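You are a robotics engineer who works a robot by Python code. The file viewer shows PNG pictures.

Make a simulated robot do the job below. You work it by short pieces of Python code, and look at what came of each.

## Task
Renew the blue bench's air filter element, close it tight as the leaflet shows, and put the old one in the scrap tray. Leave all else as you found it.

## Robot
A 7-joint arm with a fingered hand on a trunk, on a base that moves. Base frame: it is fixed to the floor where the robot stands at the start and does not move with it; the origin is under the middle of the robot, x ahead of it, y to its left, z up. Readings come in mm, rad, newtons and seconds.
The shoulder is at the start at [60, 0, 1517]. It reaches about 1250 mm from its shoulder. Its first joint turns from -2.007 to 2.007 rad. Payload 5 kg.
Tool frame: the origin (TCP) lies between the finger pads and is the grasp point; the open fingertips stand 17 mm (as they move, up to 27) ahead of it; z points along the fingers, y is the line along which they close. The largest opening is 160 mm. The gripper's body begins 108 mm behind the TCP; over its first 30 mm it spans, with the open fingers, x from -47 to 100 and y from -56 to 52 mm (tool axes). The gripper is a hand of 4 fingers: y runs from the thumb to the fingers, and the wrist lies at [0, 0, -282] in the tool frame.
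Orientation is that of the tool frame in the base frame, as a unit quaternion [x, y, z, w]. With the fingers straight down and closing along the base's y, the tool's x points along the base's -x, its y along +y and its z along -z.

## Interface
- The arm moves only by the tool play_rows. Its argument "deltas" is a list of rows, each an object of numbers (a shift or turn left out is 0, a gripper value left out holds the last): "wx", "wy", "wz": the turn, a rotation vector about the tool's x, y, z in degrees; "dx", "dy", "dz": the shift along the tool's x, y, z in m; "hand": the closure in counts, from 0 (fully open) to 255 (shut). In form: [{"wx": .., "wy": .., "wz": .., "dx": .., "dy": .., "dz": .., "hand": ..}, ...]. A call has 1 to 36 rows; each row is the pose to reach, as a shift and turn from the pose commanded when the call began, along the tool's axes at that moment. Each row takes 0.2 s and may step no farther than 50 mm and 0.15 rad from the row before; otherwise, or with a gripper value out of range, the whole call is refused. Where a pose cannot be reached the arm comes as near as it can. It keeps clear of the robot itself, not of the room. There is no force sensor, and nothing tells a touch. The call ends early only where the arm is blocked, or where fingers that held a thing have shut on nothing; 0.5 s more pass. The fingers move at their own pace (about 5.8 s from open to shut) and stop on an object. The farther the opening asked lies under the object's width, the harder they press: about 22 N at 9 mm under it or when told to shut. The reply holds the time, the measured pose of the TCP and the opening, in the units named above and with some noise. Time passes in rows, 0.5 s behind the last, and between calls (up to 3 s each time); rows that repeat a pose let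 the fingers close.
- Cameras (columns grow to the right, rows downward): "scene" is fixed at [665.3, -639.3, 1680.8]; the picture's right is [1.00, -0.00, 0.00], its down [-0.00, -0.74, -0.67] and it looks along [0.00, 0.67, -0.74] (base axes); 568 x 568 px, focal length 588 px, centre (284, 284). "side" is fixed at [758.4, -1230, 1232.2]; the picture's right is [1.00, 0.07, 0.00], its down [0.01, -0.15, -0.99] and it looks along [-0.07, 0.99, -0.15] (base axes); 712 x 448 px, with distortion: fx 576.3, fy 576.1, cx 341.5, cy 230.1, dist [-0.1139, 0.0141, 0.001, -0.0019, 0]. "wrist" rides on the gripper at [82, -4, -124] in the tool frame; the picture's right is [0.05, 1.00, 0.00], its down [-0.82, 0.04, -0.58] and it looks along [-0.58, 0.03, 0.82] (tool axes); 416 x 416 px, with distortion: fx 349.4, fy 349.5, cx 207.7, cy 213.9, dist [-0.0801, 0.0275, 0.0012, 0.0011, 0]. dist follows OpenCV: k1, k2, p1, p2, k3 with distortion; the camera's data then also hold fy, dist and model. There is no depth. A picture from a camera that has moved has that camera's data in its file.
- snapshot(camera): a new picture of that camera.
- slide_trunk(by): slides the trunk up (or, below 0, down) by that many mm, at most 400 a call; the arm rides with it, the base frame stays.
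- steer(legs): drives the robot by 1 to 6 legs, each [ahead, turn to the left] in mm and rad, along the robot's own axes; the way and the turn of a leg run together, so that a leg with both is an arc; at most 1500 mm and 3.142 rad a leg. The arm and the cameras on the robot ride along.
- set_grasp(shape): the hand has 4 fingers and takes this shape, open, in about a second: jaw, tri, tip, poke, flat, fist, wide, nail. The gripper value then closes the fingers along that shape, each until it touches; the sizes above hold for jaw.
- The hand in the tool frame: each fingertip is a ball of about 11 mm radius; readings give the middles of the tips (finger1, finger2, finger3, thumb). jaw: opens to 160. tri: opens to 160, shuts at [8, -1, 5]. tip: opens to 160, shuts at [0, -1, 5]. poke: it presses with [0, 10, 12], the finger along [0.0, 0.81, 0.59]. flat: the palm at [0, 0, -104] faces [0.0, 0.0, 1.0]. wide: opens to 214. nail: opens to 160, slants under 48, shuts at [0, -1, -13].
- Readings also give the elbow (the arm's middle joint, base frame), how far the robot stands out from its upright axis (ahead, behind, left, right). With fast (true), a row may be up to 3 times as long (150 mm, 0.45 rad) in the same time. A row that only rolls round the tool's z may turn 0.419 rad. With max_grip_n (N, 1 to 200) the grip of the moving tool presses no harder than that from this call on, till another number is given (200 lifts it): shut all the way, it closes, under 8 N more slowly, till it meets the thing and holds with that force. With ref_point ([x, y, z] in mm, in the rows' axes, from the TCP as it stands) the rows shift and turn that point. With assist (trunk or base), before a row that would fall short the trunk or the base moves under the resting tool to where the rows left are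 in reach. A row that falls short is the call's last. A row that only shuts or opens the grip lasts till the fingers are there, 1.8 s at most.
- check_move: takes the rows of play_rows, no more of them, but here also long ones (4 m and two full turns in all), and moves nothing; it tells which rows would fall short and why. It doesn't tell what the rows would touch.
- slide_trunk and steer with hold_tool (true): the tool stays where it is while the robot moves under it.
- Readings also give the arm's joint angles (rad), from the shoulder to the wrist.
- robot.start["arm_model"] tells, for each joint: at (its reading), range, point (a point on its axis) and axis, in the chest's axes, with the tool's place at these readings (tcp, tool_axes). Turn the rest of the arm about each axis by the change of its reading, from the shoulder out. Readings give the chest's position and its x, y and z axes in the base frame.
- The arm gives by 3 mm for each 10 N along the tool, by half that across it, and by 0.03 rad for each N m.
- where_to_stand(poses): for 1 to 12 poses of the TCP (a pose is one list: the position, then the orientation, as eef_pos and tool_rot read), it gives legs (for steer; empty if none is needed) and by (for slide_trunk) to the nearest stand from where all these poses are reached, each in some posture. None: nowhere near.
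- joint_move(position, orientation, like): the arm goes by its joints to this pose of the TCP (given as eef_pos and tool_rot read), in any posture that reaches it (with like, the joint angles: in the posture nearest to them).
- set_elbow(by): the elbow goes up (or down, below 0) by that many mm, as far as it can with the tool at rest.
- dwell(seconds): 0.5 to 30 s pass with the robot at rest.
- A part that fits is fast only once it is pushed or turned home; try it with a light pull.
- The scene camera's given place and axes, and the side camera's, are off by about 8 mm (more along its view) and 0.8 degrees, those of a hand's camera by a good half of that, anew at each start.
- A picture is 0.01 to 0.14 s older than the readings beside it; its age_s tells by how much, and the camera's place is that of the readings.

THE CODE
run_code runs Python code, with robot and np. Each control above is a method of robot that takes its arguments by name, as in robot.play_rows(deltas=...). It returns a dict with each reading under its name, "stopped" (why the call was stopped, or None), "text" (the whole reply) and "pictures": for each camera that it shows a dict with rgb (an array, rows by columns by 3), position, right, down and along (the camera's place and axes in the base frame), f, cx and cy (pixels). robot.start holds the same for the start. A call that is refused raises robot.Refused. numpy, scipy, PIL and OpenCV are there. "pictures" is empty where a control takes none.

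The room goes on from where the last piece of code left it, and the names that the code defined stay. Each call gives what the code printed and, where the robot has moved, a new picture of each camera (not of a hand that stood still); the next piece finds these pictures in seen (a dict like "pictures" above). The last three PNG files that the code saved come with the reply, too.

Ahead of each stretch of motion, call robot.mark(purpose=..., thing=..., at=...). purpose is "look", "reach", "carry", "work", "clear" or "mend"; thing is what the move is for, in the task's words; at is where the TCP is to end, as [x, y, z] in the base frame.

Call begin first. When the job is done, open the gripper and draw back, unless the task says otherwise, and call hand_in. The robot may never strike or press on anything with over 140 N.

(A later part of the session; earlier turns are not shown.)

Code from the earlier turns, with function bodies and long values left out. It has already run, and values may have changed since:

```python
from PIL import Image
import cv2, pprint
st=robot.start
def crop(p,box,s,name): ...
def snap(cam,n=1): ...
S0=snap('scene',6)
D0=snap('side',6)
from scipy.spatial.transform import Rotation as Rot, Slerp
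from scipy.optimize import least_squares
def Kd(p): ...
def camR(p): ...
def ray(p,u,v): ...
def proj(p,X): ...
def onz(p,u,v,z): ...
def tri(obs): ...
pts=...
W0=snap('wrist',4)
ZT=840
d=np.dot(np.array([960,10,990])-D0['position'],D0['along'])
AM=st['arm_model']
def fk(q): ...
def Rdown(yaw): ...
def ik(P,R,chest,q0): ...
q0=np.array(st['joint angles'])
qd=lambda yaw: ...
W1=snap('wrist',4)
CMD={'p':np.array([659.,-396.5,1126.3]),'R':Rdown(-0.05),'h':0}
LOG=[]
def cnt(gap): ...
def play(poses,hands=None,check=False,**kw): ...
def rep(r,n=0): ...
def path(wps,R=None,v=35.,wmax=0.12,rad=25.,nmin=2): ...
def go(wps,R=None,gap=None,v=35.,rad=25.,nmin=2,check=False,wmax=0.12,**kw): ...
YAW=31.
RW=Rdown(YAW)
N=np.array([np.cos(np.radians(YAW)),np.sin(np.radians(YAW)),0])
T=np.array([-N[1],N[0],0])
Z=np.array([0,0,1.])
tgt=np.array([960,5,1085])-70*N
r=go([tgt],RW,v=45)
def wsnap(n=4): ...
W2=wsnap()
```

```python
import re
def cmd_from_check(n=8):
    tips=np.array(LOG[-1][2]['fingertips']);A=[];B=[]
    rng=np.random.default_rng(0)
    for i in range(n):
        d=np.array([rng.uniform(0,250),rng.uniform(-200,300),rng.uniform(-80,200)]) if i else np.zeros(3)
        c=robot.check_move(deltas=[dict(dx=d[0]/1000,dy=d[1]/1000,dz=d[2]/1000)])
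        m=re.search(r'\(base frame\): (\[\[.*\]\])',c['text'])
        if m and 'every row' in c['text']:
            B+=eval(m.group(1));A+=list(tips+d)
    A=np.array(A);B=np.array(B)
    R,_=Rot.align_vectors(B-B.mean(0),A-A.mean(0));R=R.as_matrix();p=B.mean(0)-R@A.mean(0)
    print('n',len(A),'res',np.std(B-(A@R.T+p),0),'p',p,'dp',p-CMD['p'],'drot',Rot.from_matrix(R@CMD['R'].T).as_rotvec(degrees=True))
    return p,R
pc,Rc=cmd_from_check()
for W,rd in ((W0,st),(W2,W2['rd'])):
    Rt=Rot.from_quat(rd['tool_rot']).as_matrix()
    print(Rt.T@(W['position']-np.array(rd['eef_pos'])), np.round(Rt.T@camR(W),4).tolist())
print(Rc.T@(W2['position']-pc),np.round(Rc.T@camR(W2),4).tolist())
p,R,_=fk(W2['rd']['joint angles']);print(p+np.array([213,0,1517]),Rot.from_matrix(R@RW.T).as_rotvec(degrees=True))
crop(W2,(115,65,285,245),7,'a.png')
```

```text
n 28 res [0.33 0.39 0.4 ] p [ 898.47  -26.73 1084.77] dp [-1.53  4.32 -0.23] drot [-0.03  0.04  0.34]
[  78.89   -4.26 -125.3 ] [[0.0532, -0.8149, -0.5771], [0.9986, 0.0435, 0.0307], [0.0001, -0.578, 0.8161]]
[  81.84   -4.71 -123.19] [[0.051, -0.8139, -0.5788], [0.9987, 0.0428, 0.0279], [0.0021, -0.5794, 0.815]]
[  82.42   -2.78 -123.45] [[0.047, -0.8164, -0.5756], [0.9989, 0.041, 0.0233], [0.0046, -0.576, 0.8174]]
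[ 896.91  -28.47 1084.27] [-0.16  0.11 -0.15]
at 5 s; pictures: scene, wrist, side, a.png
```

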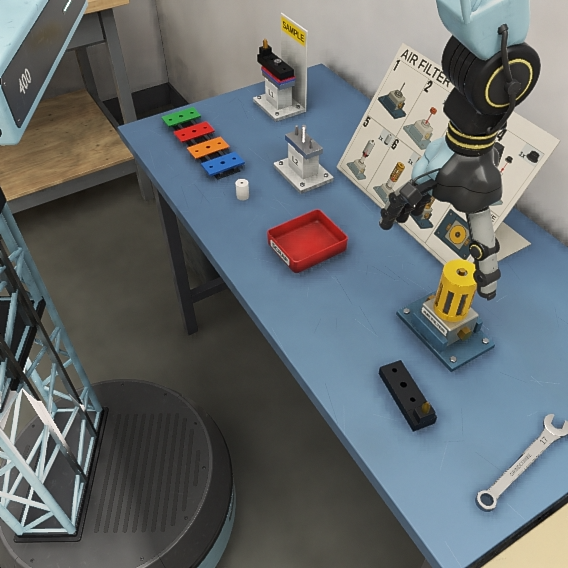

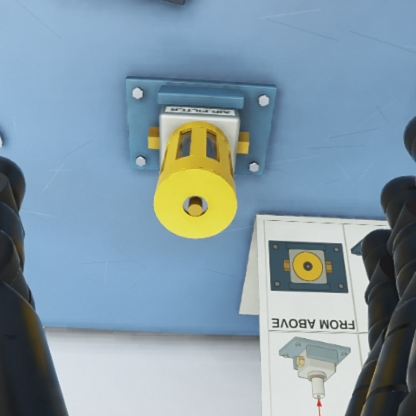

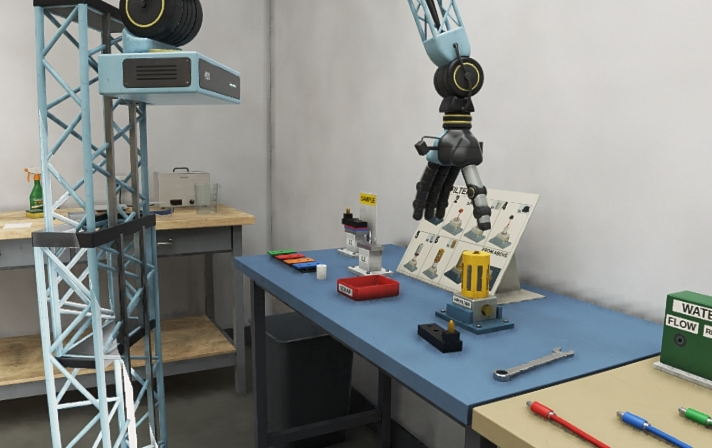

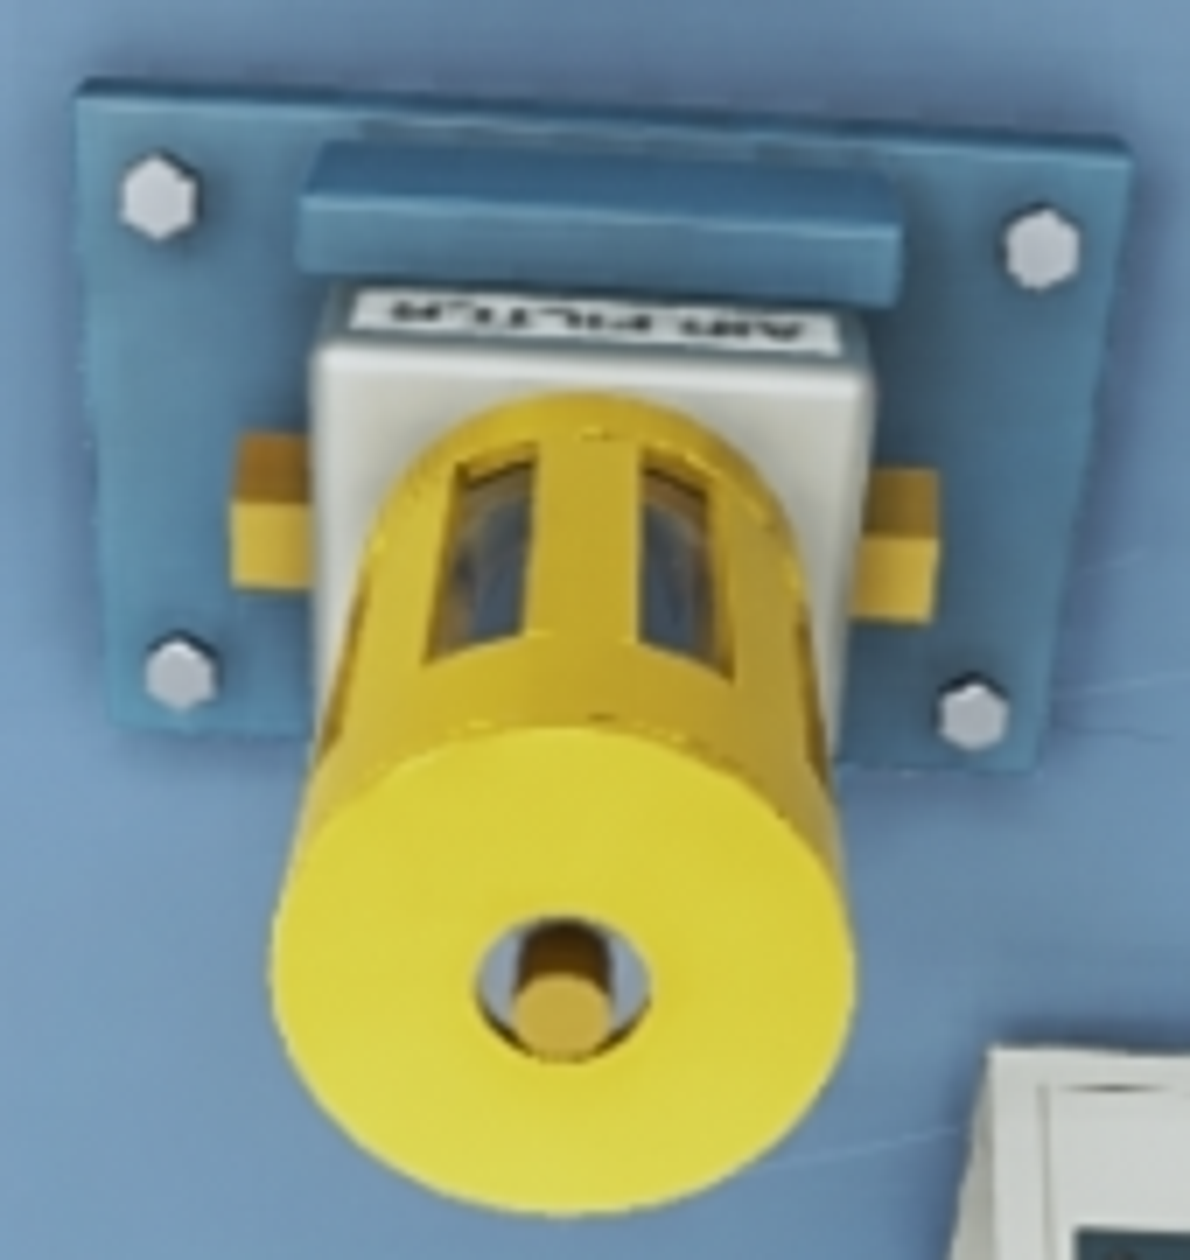

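```python
CMD['p']=pc.copy(); CMD['R']=Rc.copy(); W2['cp']=pc.copy(); W2['cR']=Rc.copy()
HE0_p=np.array([82.,-4,-124]); M=np.array([[0.052,-0.8144,-0.578],[0.9986,0.043,0.0293],[0.001,-0.5787,0.8156]]);U,_,Vt=np.linalg.svd(M);HE0_R=U@Vt
def mk(p,pos,R):
    q=dict(p);q['position']=np.array(pos);q['right'],q['down'],q['along']=R.T;return q
OBS=[]
for k,(a,b) in pts.items():
    s=0.4 if k.startswith(('bolt','ftop','elem')) else 0.7
    OBS+= [('S',k,*a,s),('D',k,*b,s)]
OBS+=[('S','ring',420+402/6,390+657/6,.4),('D','ring',440+370/6,320+314/6,.4),('W0','ring',170+338/5,260+440/5,.5),('W0','pin',170+749/5,260+453/5,.7),('W0','bolt_front',170+952/5,260+459/5,.5),
      ('D','corner',440+168/6,320+513/6,.7),('W0','corner',170+79/5,260+290/5,.7),('W1','ring',249,265.5,1),('W1','corner',186,221,1)]
c7=lambda x,y:(115+x/7,65+y/7)
OBS+=[('W2','bolt_front',*c7(159,198),.3),('W2','bolt_left',*c7(1043,249),.3),('W2','bolt_right',*c7(181,676),.3),('W2','bolt_back',*c7(973,716),.3),('W2','ftop',*c7(561,1017),.3)]
CAMS={'S':S0,'D':D0}
WV={'W0':(W0,np.array([444.7,-396.2,1126.2]),Rdown(0),1.5),'W1':(W1,np.array([659,-394.5,1126.3]),Rdown(0.1),2.),'W2':(W2,pc,Rc,0.7)}
def bundle(extra=None):
    names=sorted({o[1] for o in OBS}); wn=list(WV)
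    def cams(x):
        C={}
        for i,k in enumerate('SD'):
            C[k]=mk(CAMS[k],CAMS[k]['position']+x[6*i:6*i+3],Rot.from_rotvec(x[6*i+3:6*i+6],degrees=True).as_matrix()@camR(CAMS[k]))
        hp=HE0_p+x[12:15];hR=Rot.from_rotvec(x[15:18],degrees=True).as_matrix()@HE0_R
        for i,k in enumerate(wn):
            W,p,R,s=WV[k];e=x[18+6*i:24+6*i];R=Rot.from_rotvec(e[3:],degrees=True).as_matrix()@R
            C[k]=mk(W,p+e[:3]+R@hp,R@hR)
        return C,hp,hR
    n0=18+6*len(wn);C,_,_=cams(np.zeros(n0));X0=[]
    for nme in names:
        ob=[(C[o[0]],o[2],o[3]) for o in OBS if o[1]==nme]
        X0.append(tri(ob)[0] if len(ob)>1 else onz(*ob[0],856))
    def f(x):
        C,hp,hR=cams(x);X=dict(zip(names,x[n0:].reshape(-1,3)));r=[]
        for c,k,u,v,s in OBS: r+=list((proj(C[c],X[k])-[u,v])/s)
        for i in range(2): r+=list(x[6*i:6*i+3]/8)+list(x[6*i+3:6*i+6]/0.6)
        r+=list(x[12:15]/3.5)+list(x[15:18]/0.4)
        for i,k in enumerate(wn): e=x[18+6*i:24+6*i];r+=list(e[:3]/WV[k][3])+list(e[3:]/(0.2*WV[k][3]))
        b=[X['bolt_'+k] for k in('front','left','back','right')]
        r+=list((b[0]+b[2]-b[1]-b[3])/0.1)+[(b[0][2]-b[1][2])/.1,(b[0][2]-b[3][2])/.1,np.dot(b[1]-b[0],b[3]-b[0])/100/.1]+list((np.mean(b,0)-X['ftop'])[:2]/0.4)
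        r+=[(X['corner'][2]-X['benchFar'][2])/1.5]
        if extra: r+=list(extra(C,X,hp,hR))
        return np.array(r)
    s=least_squares(f,np.r_[np.zeros(n0),np.ravel(X0)],loss='soft_l1',f_scale=2.)
    C,hp,hR=cams(s.x);X=dict(zip(names,s.x[n0:].reshape(-1,3)))
    print('cost',s.cost,'S',s.x[:6],'D',s.x[6:12],'HE',s.x[12:18]); print({k:s.x[18+6*i:24+6*i] for i,k in enumerate(wn)})
    return C,X,hp,hR,s
C,X,HE_p,HE_R,s=bundle()
for k,v in X.items(): print(k,v)
def overlay(p,box,s,name,polys=(),dots=()):
    im=np.array(Image.fromarray(p['rgb']).crop(box).resize(((box[2]-box[0])*s,(box[3]-box[1])*s),Image.BICUBIC))
    for P in polys:
        uv=(proj(p,P)-box[:2])*s-.5; cv2.polylines(im,[np.round(uv*16).astype(np.int32)],False,(255,0,0),1,cv2.LINE_AA,4)
    for P in dots:
        uv=(proj(p,P)-box[:2])*s-.5; cv2.drawMarker(im,(int(round(uv[0])),int(round(uv[1]))),(255,0,255),cv2.MARKER_CROSS,12,1)
    Image.fromarray(im).save(name)
def circ(c,r,ax=(0,0,1),n=73):
    ax=np.array(ax,float);ax/=np.linalg.norm(ax);a=np.cross([0,1,0],ax);a/=np.linalg.norm(a);b=np.cross(ax,a);t=np.linspace(0,2*np.pi,n)
    return np.array(c)+r*(np.outer(np.cos(t),a)+np.outer(np.sin(t),b))
Wt=mk(W2,HE_p,HE_R)
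overlay(Wt,(0,0,416,416),3,'a.png',[circ(t,11,np.array(t)-HE_p) for t in W2['rd']['fingertips']])
```

```text
cost 5.57854569022034 S [ 1.74 -7.65 10.4  -0.07  0.49 -0.17] D [-5.74  3.96 -0.05  0.07 -0.18  0.37] HE [-0.88  1.51  1.73 -0.08 -0.17  0.04]
{'W0': array([ 0.01, -0.04,  0.07, -0.01, -0.03, -0.02]), 'W1': array([ 0.77,  0.33,  0.79,  0.04, -0.29,  0.13]), 'W2': array([-0.07, -0.01, -0.18, -0.01,  0.02, -0.02])}
L2stud [711.39 465.95 977.46]
benchFar [780.87 994.33 847.27]
bolt_back [951.32  73.12 864.49]
bolt_front [951.12 -71.58 864.49]
bolt_left [887.49  35.03 864.49]
bolt_right [1014.96  -33.49  864.49]
corner [ 882.73 -411.6   847.18]
elem_top [574.6  382.17 889.96]
ftop [ 951.17    0.67 1005.98]
leafBL [791.47 483.44 854.2 ]
leafFoot [1171.26  221.07  851.11]
leafTL [ 919.98  560.31 1114.43]
leafTR [1135.14  199.38 1115.36]
pin [ 880.73 -181.8   909.34]
ring [ 952.03 -311.81  860.51]
samplepin [ 623.52  804.49 1011.43]
signTR [ 725.63  727.79 1067.17]
at 5 s; pictures: a.png
```

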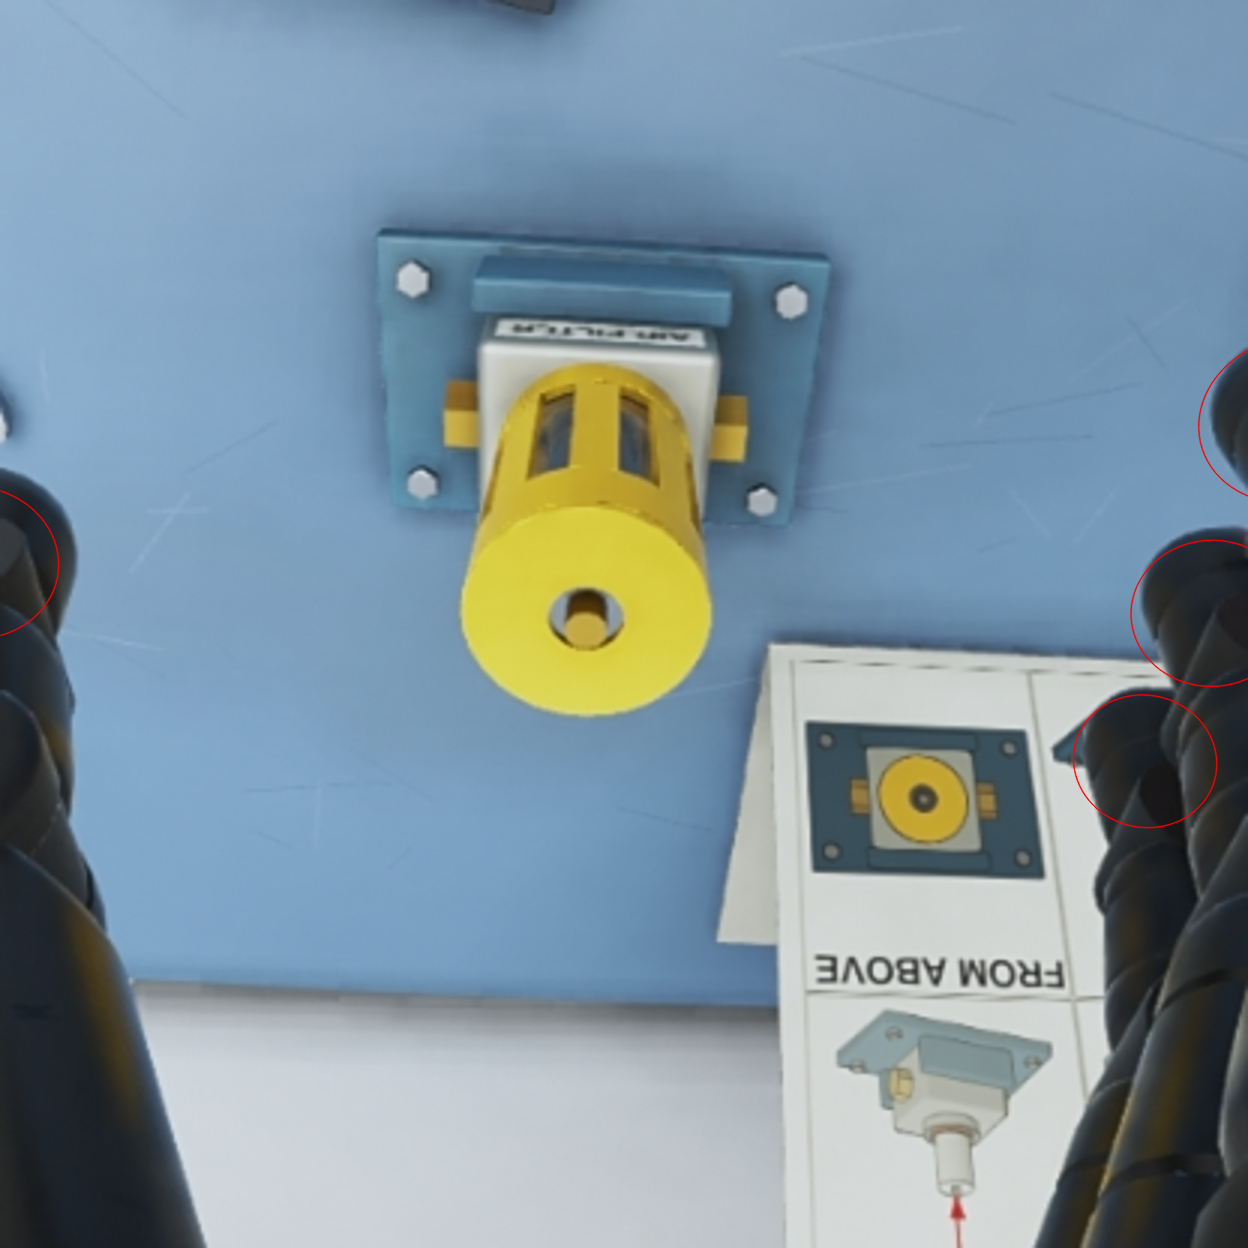

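```python
from scipy.ndimage import map_coordinates, gaussian_filter
def edge_along(img,uv,nrm,half=6,sign=0):
    ts=np.arange(-half,half+.01,0.1); P=uv[None]+ts[:,None]*nrm[None]-0.5
    if img.ndim==2:
        g=np.gradient(map_coordinates(img,[P[:,1],P[:,0]],order=3,mode='nearest'),0.1); g=g*sign if sign else abs(g)
    else:
        g=np.linalg.norm([np.gradient(map_coordinates(img[...,c],[P[:,1],P[:,0]],order=3,mode='nearest'),0.1) for c in range(3)],axis=0)
    i=np.argmax(g); return uv+ts[i]*nrm,g[i]
def gray(p): return gaussian_filter(p['rgb'].astype(float).mean(2),0.5)
g=gray(W2); TIPOBS=[]
tips=np.array([[30,90.2,6.5],[0,90.3,6.0],[-30,90.3,6.2],[0.2,-92,3.9]])
for i,(t,angs) in enumerate(zip(tips,[(150,225),(165,270),(185,270),(275,365)])):
    c=proj(Wt,t)+[4,-4]; ring=proj(Wt,circ(t,11,t-HE_p,361))+[4,-4]; a=np.degrees(np.arctan2(*(ring-c).T[::-1]))
    for an in np.linspace(*angs,7):
        j=np.argmin(abs((a-an+180)%360-180)); n=(ring[j]-c)/np.linalg.norm(ring[j]-c); e,m=edge_along(g,ring[j],n,5,1); TIPOBS.append((i,t,e))
def tipres(hp,hR,rf=10.6,rt=12.2):
    Wt=mk(W2,hp,hR);r=[]
    for i,t,e in TIPOBS:
        o,d=ray(Wt,*e); r.append(np.linalg.norm(np.cross(t-o,d))-(rt if i==3 else rf))
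    return np.array(r)
s2=least_squares(lambda x:np.r_[tipres(HE_p+x[:3],HE_R,x[3],x[4])/0.5,x[:3]/3],[0,0,0,11,12]);print(s2.x,s2.fun*.5)
C,X,HE_p,HE_R,s=bundle(lambda C,X,hp,hR:tipres(hp,hR)/1.5)
print(HE_p,tipres(HE_p,HE_R))
for k,v in X.items(): print(k,v)
def fitcirc(p,c,r,img=None,angs=(0,360),half=4,n=48,sign=0,minmag=5):
    img=gaussian_filter(p['rgb'].astype(float),(0.5,0.5,0)) if img is None else img;E=[]
    for a in np.radians(np.linspace(*angs,n)):
        d=np.cos(a)*N+np.sin(a)*T;tn=-np.sin(a)*N+np.cos(a)*T; u=proj(p,c+r*d);tg=proj(p,c+r*d+.1*tn)-u;nr=np.array([tg[1],-tg[0]]);nr/=np.linalg.norm(nr)
        if np.dot(nr,proj(p,c+(r+.1)*d)-u)<0:nr=-nr
        e,m=edge_along(img,u,nr,half,sign)
        if m>minmag:E.append(e)
    Pz=np.array([onz(p,*e,c[2]) for e in E])
    s=least_squares(lambda x:np.linalg.norm(Pz[:,:2]-x[:2],axis=1)-x[2],[c[0],c[1],r],loss='soft_l1',f_scale=.2)
    return np.r_[s.x[:2],c[2]],s.x[2],np.median(abs(s.fun)),np.array(E)
F=X['ftop'].copy()
for dz in (3,5,7): print(dz,fitcirc(C['W2'],F-[0,0,dz],30.5)[:3])
```

```text
[-1.39 -0.83 -1.65 10.17 12.11] [-0.08 -0.17 -0.26 -0.12  0.05  0.13  0.2   0.06 -0.02  0.27  0.21  0.18  0.21  0.24 -0.5   0.81 -0.17 -0.23 -0.25 -0.3  -0.27 -0.18 -0.12 -0.03  0.03  0.02
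 -0.    0.28 -0.23 -0.14 -0.28]
cost 6.26857272441641 S [ 2.59 -8.35 11.5  -0.06  0.45 -0.2 ] D [-4.7   3.29  0.73  0.08 -0.21  0.34] HE [-2.3   0.46  0.65 -0.08 -0.18  0.03]
{'W0': array([-0.03,  0.05,  0.07,  0.02, -0.02,  0.01]), 'W1': array([ 0.76,  0.49,  0.8 ,  0.07, -0.29,  0.16]), 'W2': array([-0.07, -0.04, -0.19, -0.01,  0.02, -0.02])}
[  79.7    -3.54 -123.35] [-0.29 -0.26 -0.27 -0.08  0.11  0.18  0.22 -0.08 -0.03  0.33  0.27  0.19  0.12  0.05 -0.53  0.86 -0.1  -0.16 -0.24 -0.37 -0.42 -0.06  0.02  0.1   0.12  0.08
 -0.    0.21]
L2stud [713.31 466.34 978.36]
benchFar [783.2  995.27 848.2 ]
bolt_back [953.2   73.05 865.35]
bolt_front [952.99 -71.75 865.36]
bolt_left [889.32  34.93 865.35]
bolt_right [1016.87  -33.63  865.36]
corner [ 884.34 -412.18  848.11]
elem_top [576.44 382.49 890.76]
ftop [ 953.03    0.55 1006.91]
leafBL [793.53 483.82 855.06]
leafFoot [1173.45  221.04  852.1 ]
leafTL [ 922.07  560.82 1115.49]
leafTR [1137.2   199.38 1116.47]
pin [ 882.44 -182.16  910.26]
ring [ 953.72 -312.24  861.42]
samplepin [ 625.54  805.3  1012.35]
signTR [ 727.67  728.51 1068.16]
3 (array([ 951.89,   -0.2 , 1003.91]), np.float64(29.52793901376748), np.float64(0.1225141371309082))
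5 (array([ 953.04,    0.49, 1001.91]), np.float64(29.832214588199722), np.float64(0.12828463480465757))
7 (array([954.22,   1.13, 999.91]), np.float64(30.139517218273653), np.float64(0.13657871215774264))
at 5 s; pictures: none, as the robot has not moved
```

```python
F=np.array([953.,0.5,0]); 
def at(P,z): return np.array([P[0],P[1],z],float)
robot.mark(purpose="reach",thing="air filter's yellow guard",at=at(F,994).tolist())
r=go([at(F,1040),at(F,994)],RW,gap=82,v=22,rad=30)
W3=wsnap()
def wcam(W): return mk(W,W['cp']+W['cR']@HE_p,W['cR']@HE_R)
BOLTS=[X['bolt_'+k] for k in('front','left','back','right')]
overlay(wcam(W3),(0,0,416,416),3,'a.png',[circ(at(F,1002),30),circ(at(F,907),30)],BOLTS+[X['ftop']])
```

```text
t=7.2 rows=8 stopped=None cmd=[953.    0.5 994. ] err=[-1.  -1.9  0. ] roterr=[-0.14  0.08  0.1 ] gap=86.6
  tips=[[30.2, 51.6, 5.9], [-0.2, 52.1, 5.6], [-30.1, 52.5, 6.7], [-0.3, -58.0, 3.5]] q=[0.126, 1.141, 0.162, 1.632, -0.393, 0.401, -1.803] chest=[211.3, -0.7, 1517.5]
at 7 s; pictures: scene, wrist, side, a.png
```

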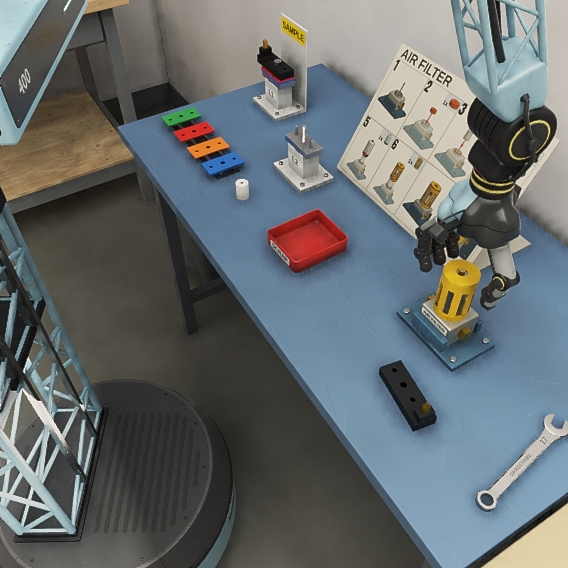

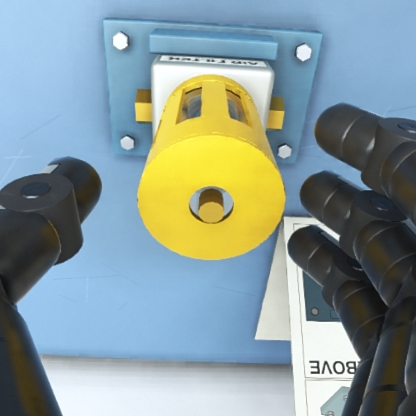

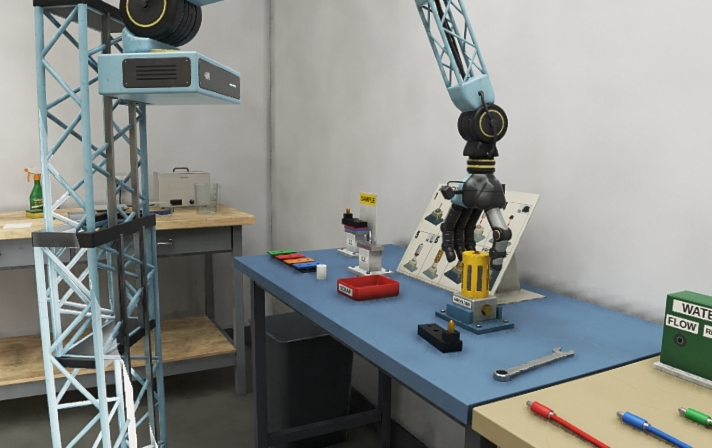

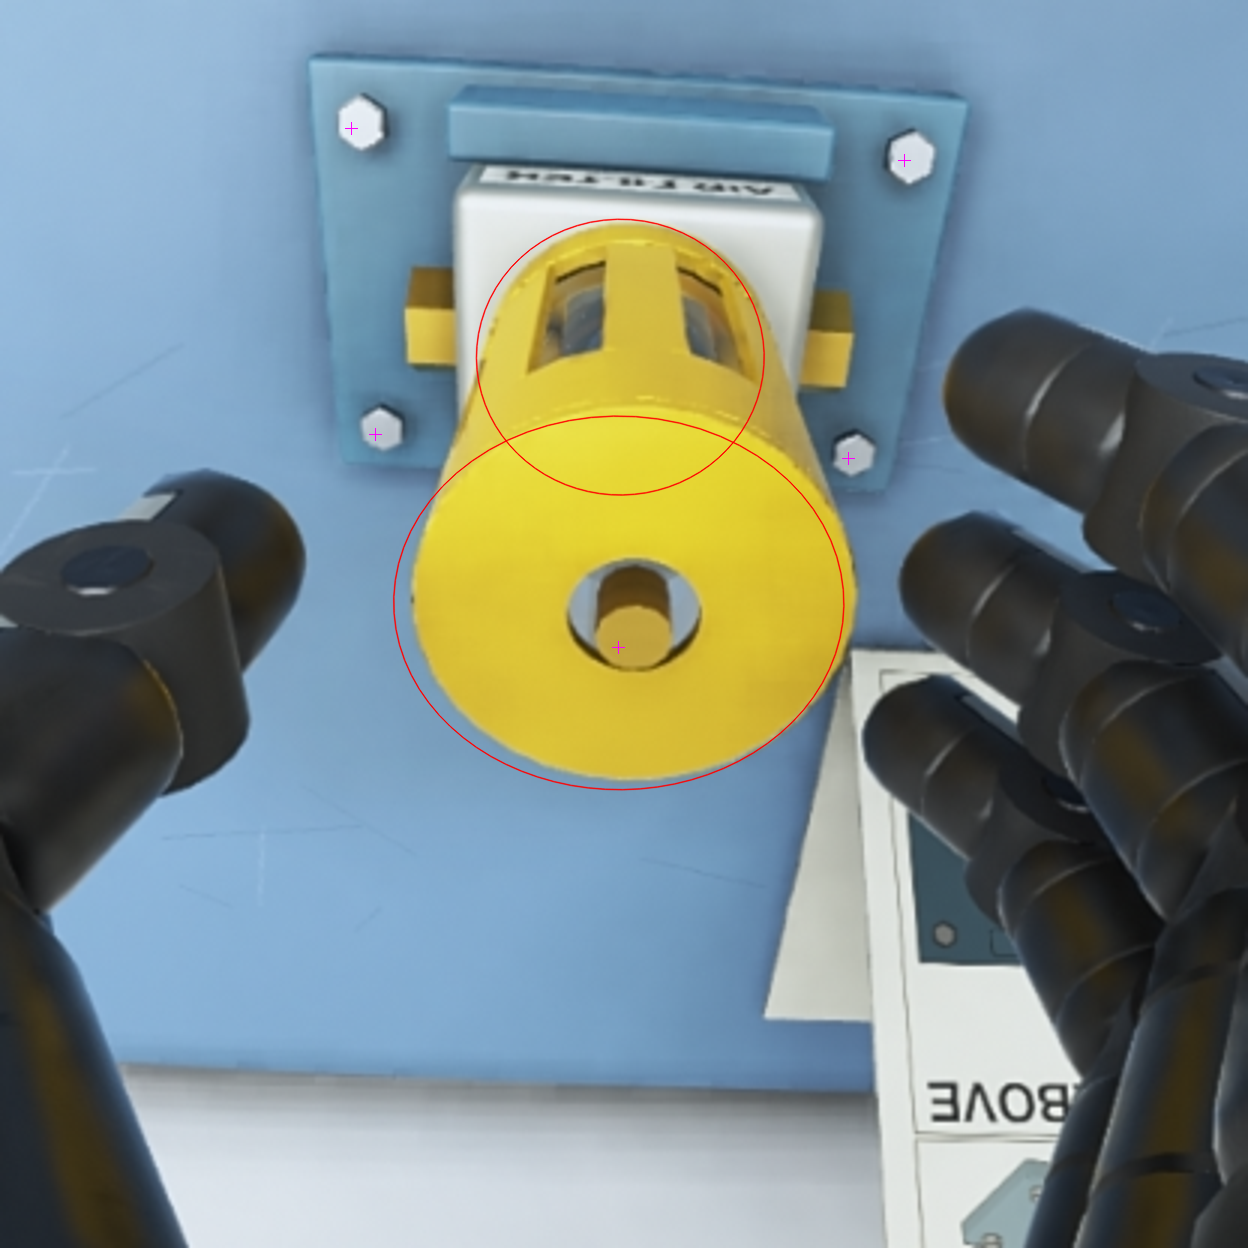

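```python
from scipy.ndimage import label, center_of_mass
def findbolt(p,uv,rpx):
    R=int(rpx*2.2);u,v=int(uv[0]),int(uv[1])
    if u-rpx<1 or v-rpx<1 or u+rpx>415 or v+rpx>415: return None
    x0,y0=max(0,u-R),max(0,v-R)
    sub=p['rgb'][y0:v+R,x0:u+R,0].astype(np.float32); s=6
    sub=cv2.resize(sub,None,fx=s,fy=s,interpolation=cv2.INTER_CUBIC)
    yy,xx=np.indices(sub.shape);d=np.hypot(xx/s+x0-uv[0],yy/s+y0-uv[1])
    hi=np.percentile(sub[d<rpx],75);lo=np.percentile(sub[(d>rpx*1.2)&(d<rpx*2)],40)
    if hi-lo<25: return None
    L,n=label(sub>(hi+lo)/2);ids=L[(d<rpx)&(L>0)]
    if len(ids)==0:return None
    m=L==np.bincount(ids).argmax();a=m.sum()/s/s/(np.pi*rpx*rpx)
    if not 0.55<a<1.25: return None
    cy,cx=center_of_mass(m);return np.array([x0+(cx+.5)/s,y0+(cy+.5)/s]),a
def bolts(c):
    out={}
    for k,B in zip(('front','left','back','right'),BOLTS):
        f=findbolt(c,proj(c,B),5.3*c['f']/np.dot(B-c['position'],c['along']))
        if f is not None: out['bolt_'+k]=f
    return out
print(bolts(wcam(W2)),[o for o in OBS if o[0]=='W2']);print(bolts(wcam(W3)))
CH=np.array([213.,0,1517.3])
def fkpose(rd):
    p,R,_=fk(rd['joint angles']);return p+CH,R
for W in (W2,W3):
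    p,R=fkpose(W['rd']);print('fk-cmd',p-W['cp'],Rot.from_matrix(R@W['cR'].T).as_rotvec(degrees=True))
    R2=camR(W)@HE0_R.T;print('pic-cmd',W['position']-R2@HE0_p-W['cp'],Rot.from_matrix(R2@W['cR'].T).as_rotvec(degrees=True))
cmd_from_check()
OBS=[o for o in OBS if not(o[0]=='W2' and o[1].startswith('bolt'))]
for nme,W in(('W2',W2),('W3',W3)):
    for k,(uv,a) in bolts(wcam(W)).items(): OBS.append((nme,k,*uv,.2))
OBS.append(('W3','ftop',634/3,637/3,.4))
WV['W3']=(W3,W3['cp'],W3['cR'],1.);WV['W2']=(W2,pc,Rc,1.)
E2=fitcirc(C['W2'],at(F,1002),30)[3];E3=fitcirc(wcam(W3),at(F,1002)+2*T-1.5*N,29.7)[3]
def ex(C,X,hp,hR):
    r=list(tipres(hp,hR)/1.5);rad=[]
    for c,E in((C['W2'],E2),(C['W3'],E3)):
        rad+=[np.linalg.norm((onz(c,*e,X['ftop'][2]-5)-X['ftop'])[:2]) for e in E[::3]]
    return r+list((np.array(rad)-np.median(rad))/0.3)
C,X,HE_p,HE_R,s=bundle(ex)
for k in ('ftop','bolt_front','bolt_left','bolt_right','corner','elem_top'): print(k,X[k])
print(np.linalg.norm(X['bolt_front']-X['bolt_left']),np.linalg.norm(X['bolt_front']-X['bolt_right']))
for k in('W2','W3'):print(fitcirc(C[k],X['ftop']-5*Z,29.7)[:3])
```

```text
{'bolt_front': (array([137.41,  93.39]), np.float64(0.876367827736999)), 'bolt_left': (array([263.96, 100.71]), np.float64(0.9049518516626283)), 'bolt_back': (array([254.16, 167.53]), np.float64(0.8994016665082495)), 'bolt_right': (array([140.58, 161.62]), np.float64(0.9084802846554327))} [('W2', 'bolt_front', 137.71428571428572, 93.28571428571428, 0.3), ('W2', 'bolt_left', 264.0, 100.57142857142857, 0.3), ('W2', 'bolt_right', 140.85714285714286, 161.57142857142856, 0.3), ('W2', 'bolt_back', 254.0, 167.28571428571428, 0.3), ('W2', 'ftop', 195.14285714285714, 210.28571428571428, 0.3)]
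{'bolt_front': (array([120.06,  41.19]), np.float64(0.895749157240818)), 'bolt_left': (array([303.97,  52.6 ]), np.float64(0.9059012711784146)), 'bolt_back': (array([284.83, 151.8 ]), np.float64(0.891232870412402)), 'bolt_right': (array([127.14, 143.23]), np.float64(0.9114684428451848))}
fk-cmd [-1.55 -1.74 -0.2 ] [-0.13  0.07 -0.49]
pic-cmd [-0.85 -0.11 -0.81] [-0.27  0.04 -0.29]
fk-cmd [ 0.25 -5.06  2.24] [-0.17 -0.02 -0.12]
pic-cmd [ 0.28 -1.57 -0.16] [-0.13  0.13 -0.04]
n 32 res [0.3  0.51 0.53] p [952.81   0.29 994.23] dp [-0.19 -0.21  0.23] drot [ 0.06 -0.04 -0.05]
cost 36.58077876746584 S [ 1.79 -7.62 11.52 -0.09  0.48 -0.18] D [-5.55  3.86  0.7   0.07 -0.19  0.36] HE [-2.82  0.39  0.43 -0.08  0.01 -0.04]
{'W0': array([ 0.03,  0.  ,  0.25,  0.04, -0.1 , -0.02]), 'W1': array([ 0.78,  0.51,  0.83,  0.09, -0.3 ,  0.15]), 'W2': array([-0.75,  0.74, -1.05, -0.08,  0.04, -0.12]), 'W3': array([ 0.57, -0.83,  0.47, -0.02,  0.05,  0.13])}
ftop [ 951.49    0.64 1006.9 ]
bolt_front [951.56 -71.75 865.31]
bolt_left [887.94  34.97 865.31]
bolt_right [1015.23  -33.78  865.31]
corner [ 883.11 -411.77  848.08]
elem_top [575.02 382.01 890.76]
124.23555826806835 74.13688084428067
(array([ 951.49,    0.67, 1001.9 ]), np.float64(29.626194463639198), np.float64(0.13903510707430833))
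(array([ 951.49,    0.71, 1001.9 ]), np.float64(29.607469983236122), np.float64(0.10559500573244307))
at 7 s; pictures: scene, wrist, side
```

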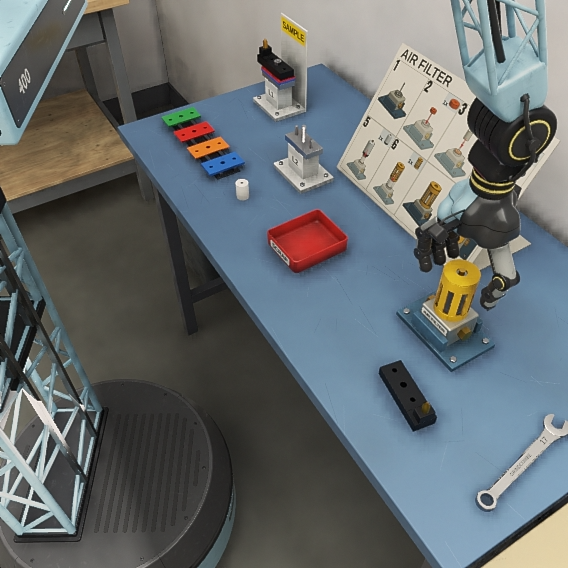

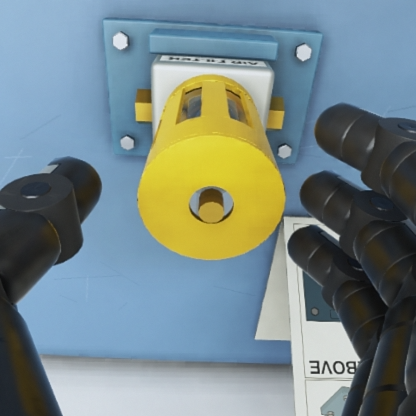

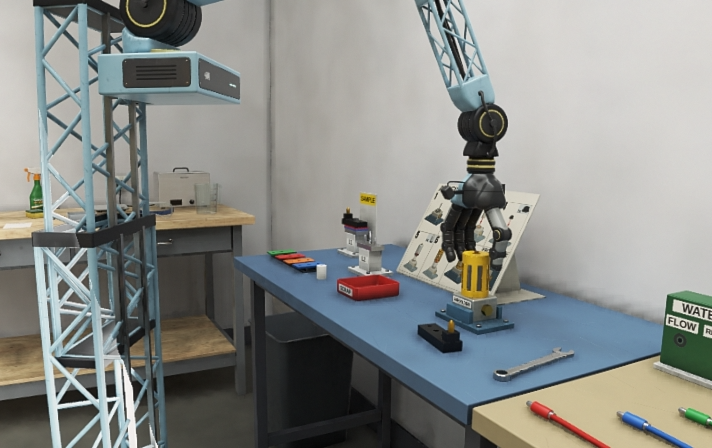

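```python
F=at(X['ftop'],0); BOLTS=[X['bolt_'+k] for k in('front','left','back','right')]
CS,CD=C['S'],C['D']
def fsnap(k,n=4):
    p=snap({'S':'scene','D':'side'}[k],n);q=dict(CS if k=='S' else CD);q['rgb']=p['rgb'];return q
def pnp(W,sp=1.5,sr=0.25,quiet=False):
    b=bolts(wcam(W))
    def cam(e):
        R=Rot.from_rotvec(e[3:],degrees=True).as_matrix()@W['cR'];p=W['cp']+e[:3];return mk(W,p+R@HE_p,R@HE_R),p,R
    def f(e):
        c=cam(e)[0];return np.r_[np.ravel([(proj(c,X[k])-uv)/0.15 for k,(uv,a) in b.items()]),e[:3]/sp,e[3:]/sr]
    s=least_squares(f,np.zeros(6));c,p,R=cam(s.x);c['tp']=p;c['tR']=R
    if not quiet: print('pnp',list(b),'err(N,T,Z)',ntz(s.x[:3]),'rot',ntz(s.x[3:]),'res',np.abs(s.fun[:-6]*.15).max() if b else None)
    return c
def ntz(v): return np.array([np.dot(v,N),np.dot(v,T),v[2]])
GP=at(F+1.2*T,994)
robot.mark(purpose="reach",thing="air filter's yellow guard",at=GP.tolist())
r=play([(GP,RW),(GP,RW)],[cnt(76),255],max_grip_n=20)
W4=wsnap();c=pnp(W4)
overlay(c,(0,0,416,416),3,'a.png',[circ(at(F,1001.9),29.6)],BOLTS+[X['ftop']])
```

```text
t=10.3 rows=2 stopped=None cmd=[950.87   1.67 994.  ] err=[-0.77 -2.37  0.  ] roterr=[-0.03  0.11 -0.04] gap=44.2
  tips=[[29.8, 21.6, 6.2], [0.4, 37.8, 5.4], [-30.7, 20.7, 6.0], [-0.1, -39.1, 4.8]] q=[0.126, 1.141, 0.162, 1.637, -0.393, 0.398, -1.801] chest=[211.6, -0.6, 1517.5]
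pnp ['bolt_front', 'bolt_left', 'bolt_right'] err(N,T,Z) [-0.13 -1.11  0.1 ] rot [-0.04  0.09  0.14] res 0.057196736834370654
at 10 s; pictures: scene, wrist, side, a.png
```

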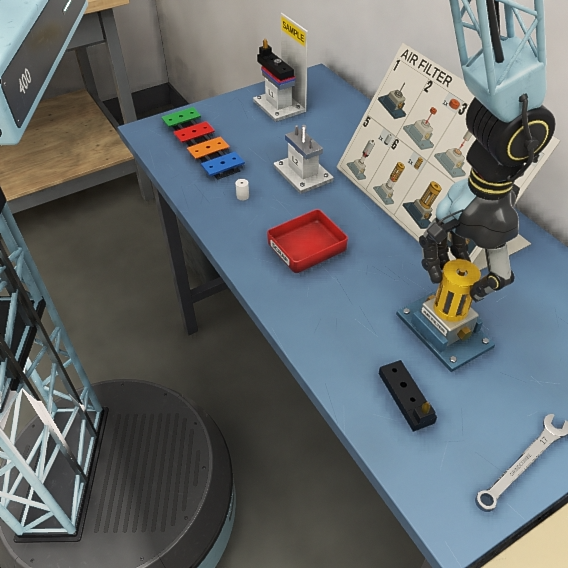

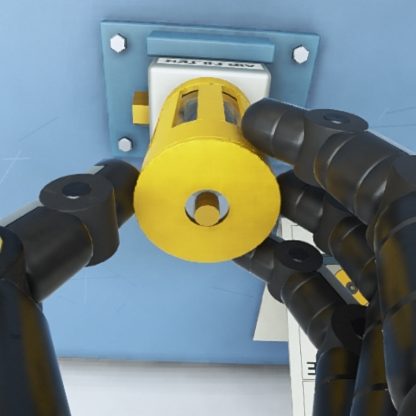

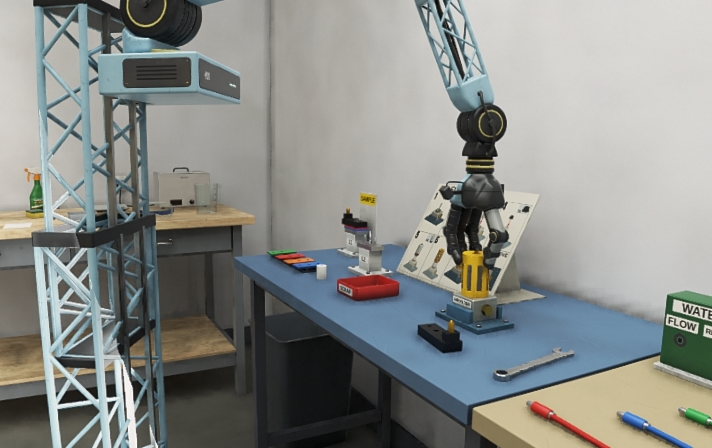

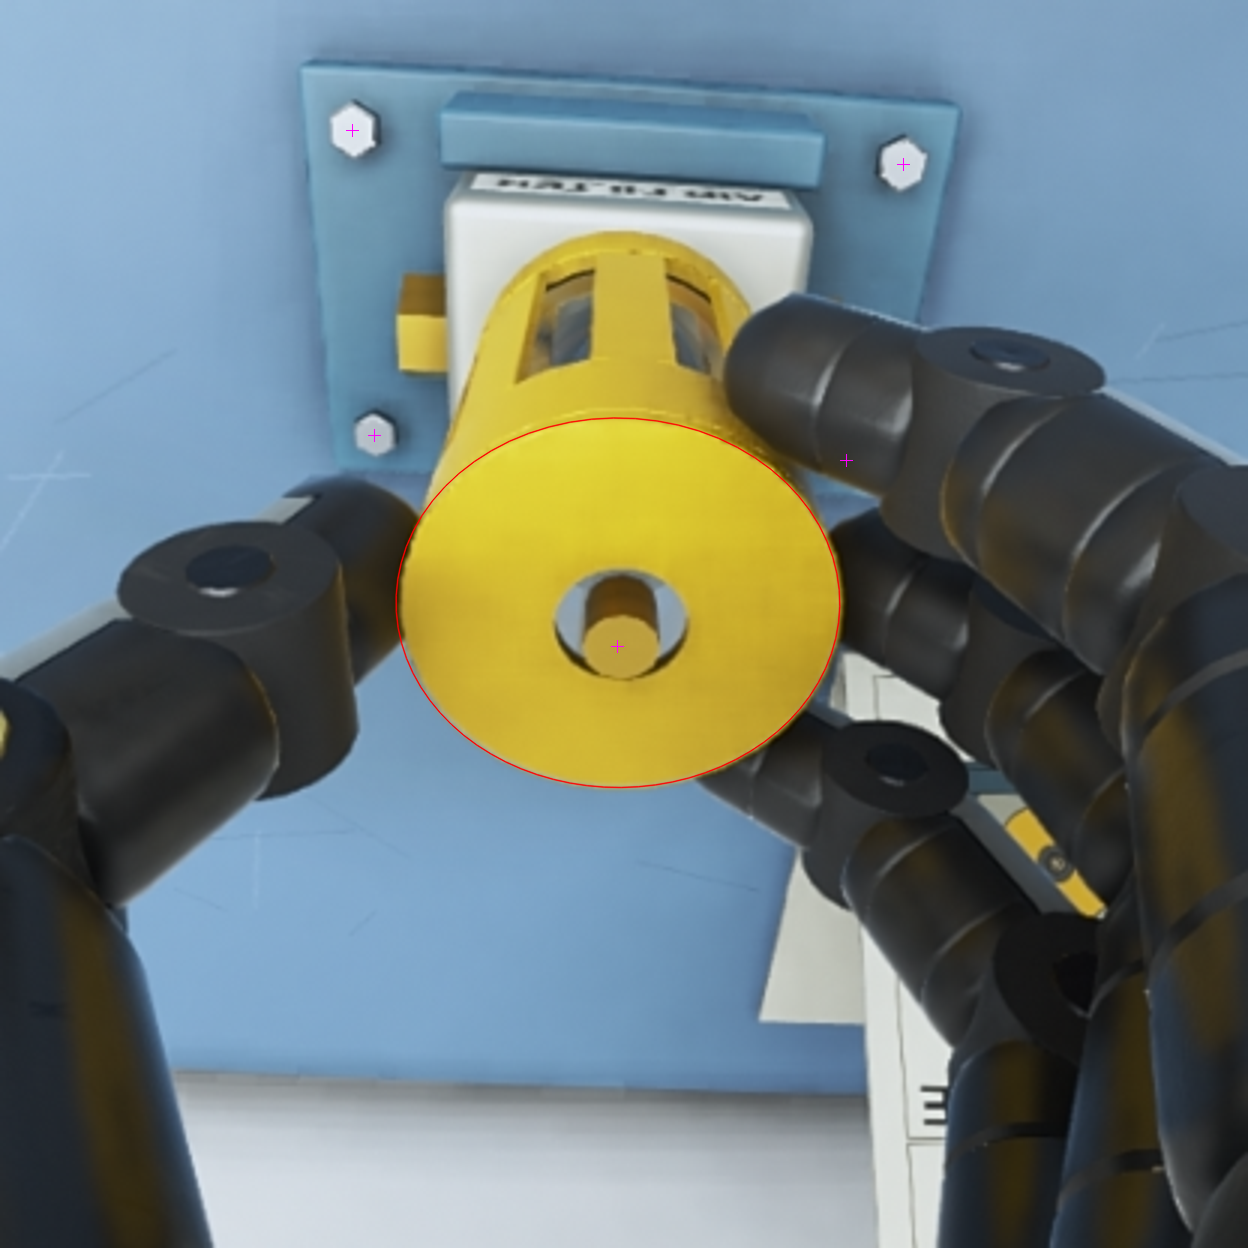

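```python
robot.mark(purpose="work",thing="air filter's yellow guard",at=(GP+10*Z).tolist())
r=go([GP+10*Z],RW,v=4)
W5=wsnap();c=pnp(W5)
overlay(c,(0,0,416,416),3,'a.png',[circ(at(F,1011.9),29.6)],BOLTS+[X['ftop']])
D=fsnap('D');overlay(D,(430,210,530,340),8,'b.png',[circ(at(F,1011.9),29.6)])
```

```text
t=11.5 rows=4 stopped=None cmd=[ 950.87    1.67 1004.  ] err=[-0.07 -0.47  0.  ] roterr=[-0.14  0.08 -0.04] gap=43.6
  tips=[[29.8, 21.6, 6.2], [0.4, 37.8, 5.4], [-30.7, 20.7, 6.0], [-0.1, -39.1, 4.8]] q=[0.124, 1.124, 0.164, 1.648, -0.393, 0.401, -1.798] chest=[211.3, -0.7, 1517.5]
pnp ['bolt_front', 'bolt_left', 'bolt_right'] err(N,T,Z) [-0.08 -0.19 -1.  ] rot [-0.03 -0.01  0.14] res 0.03470802096465775
at 11 s; pictures: scene, wrist, side, a.png, b.png
```

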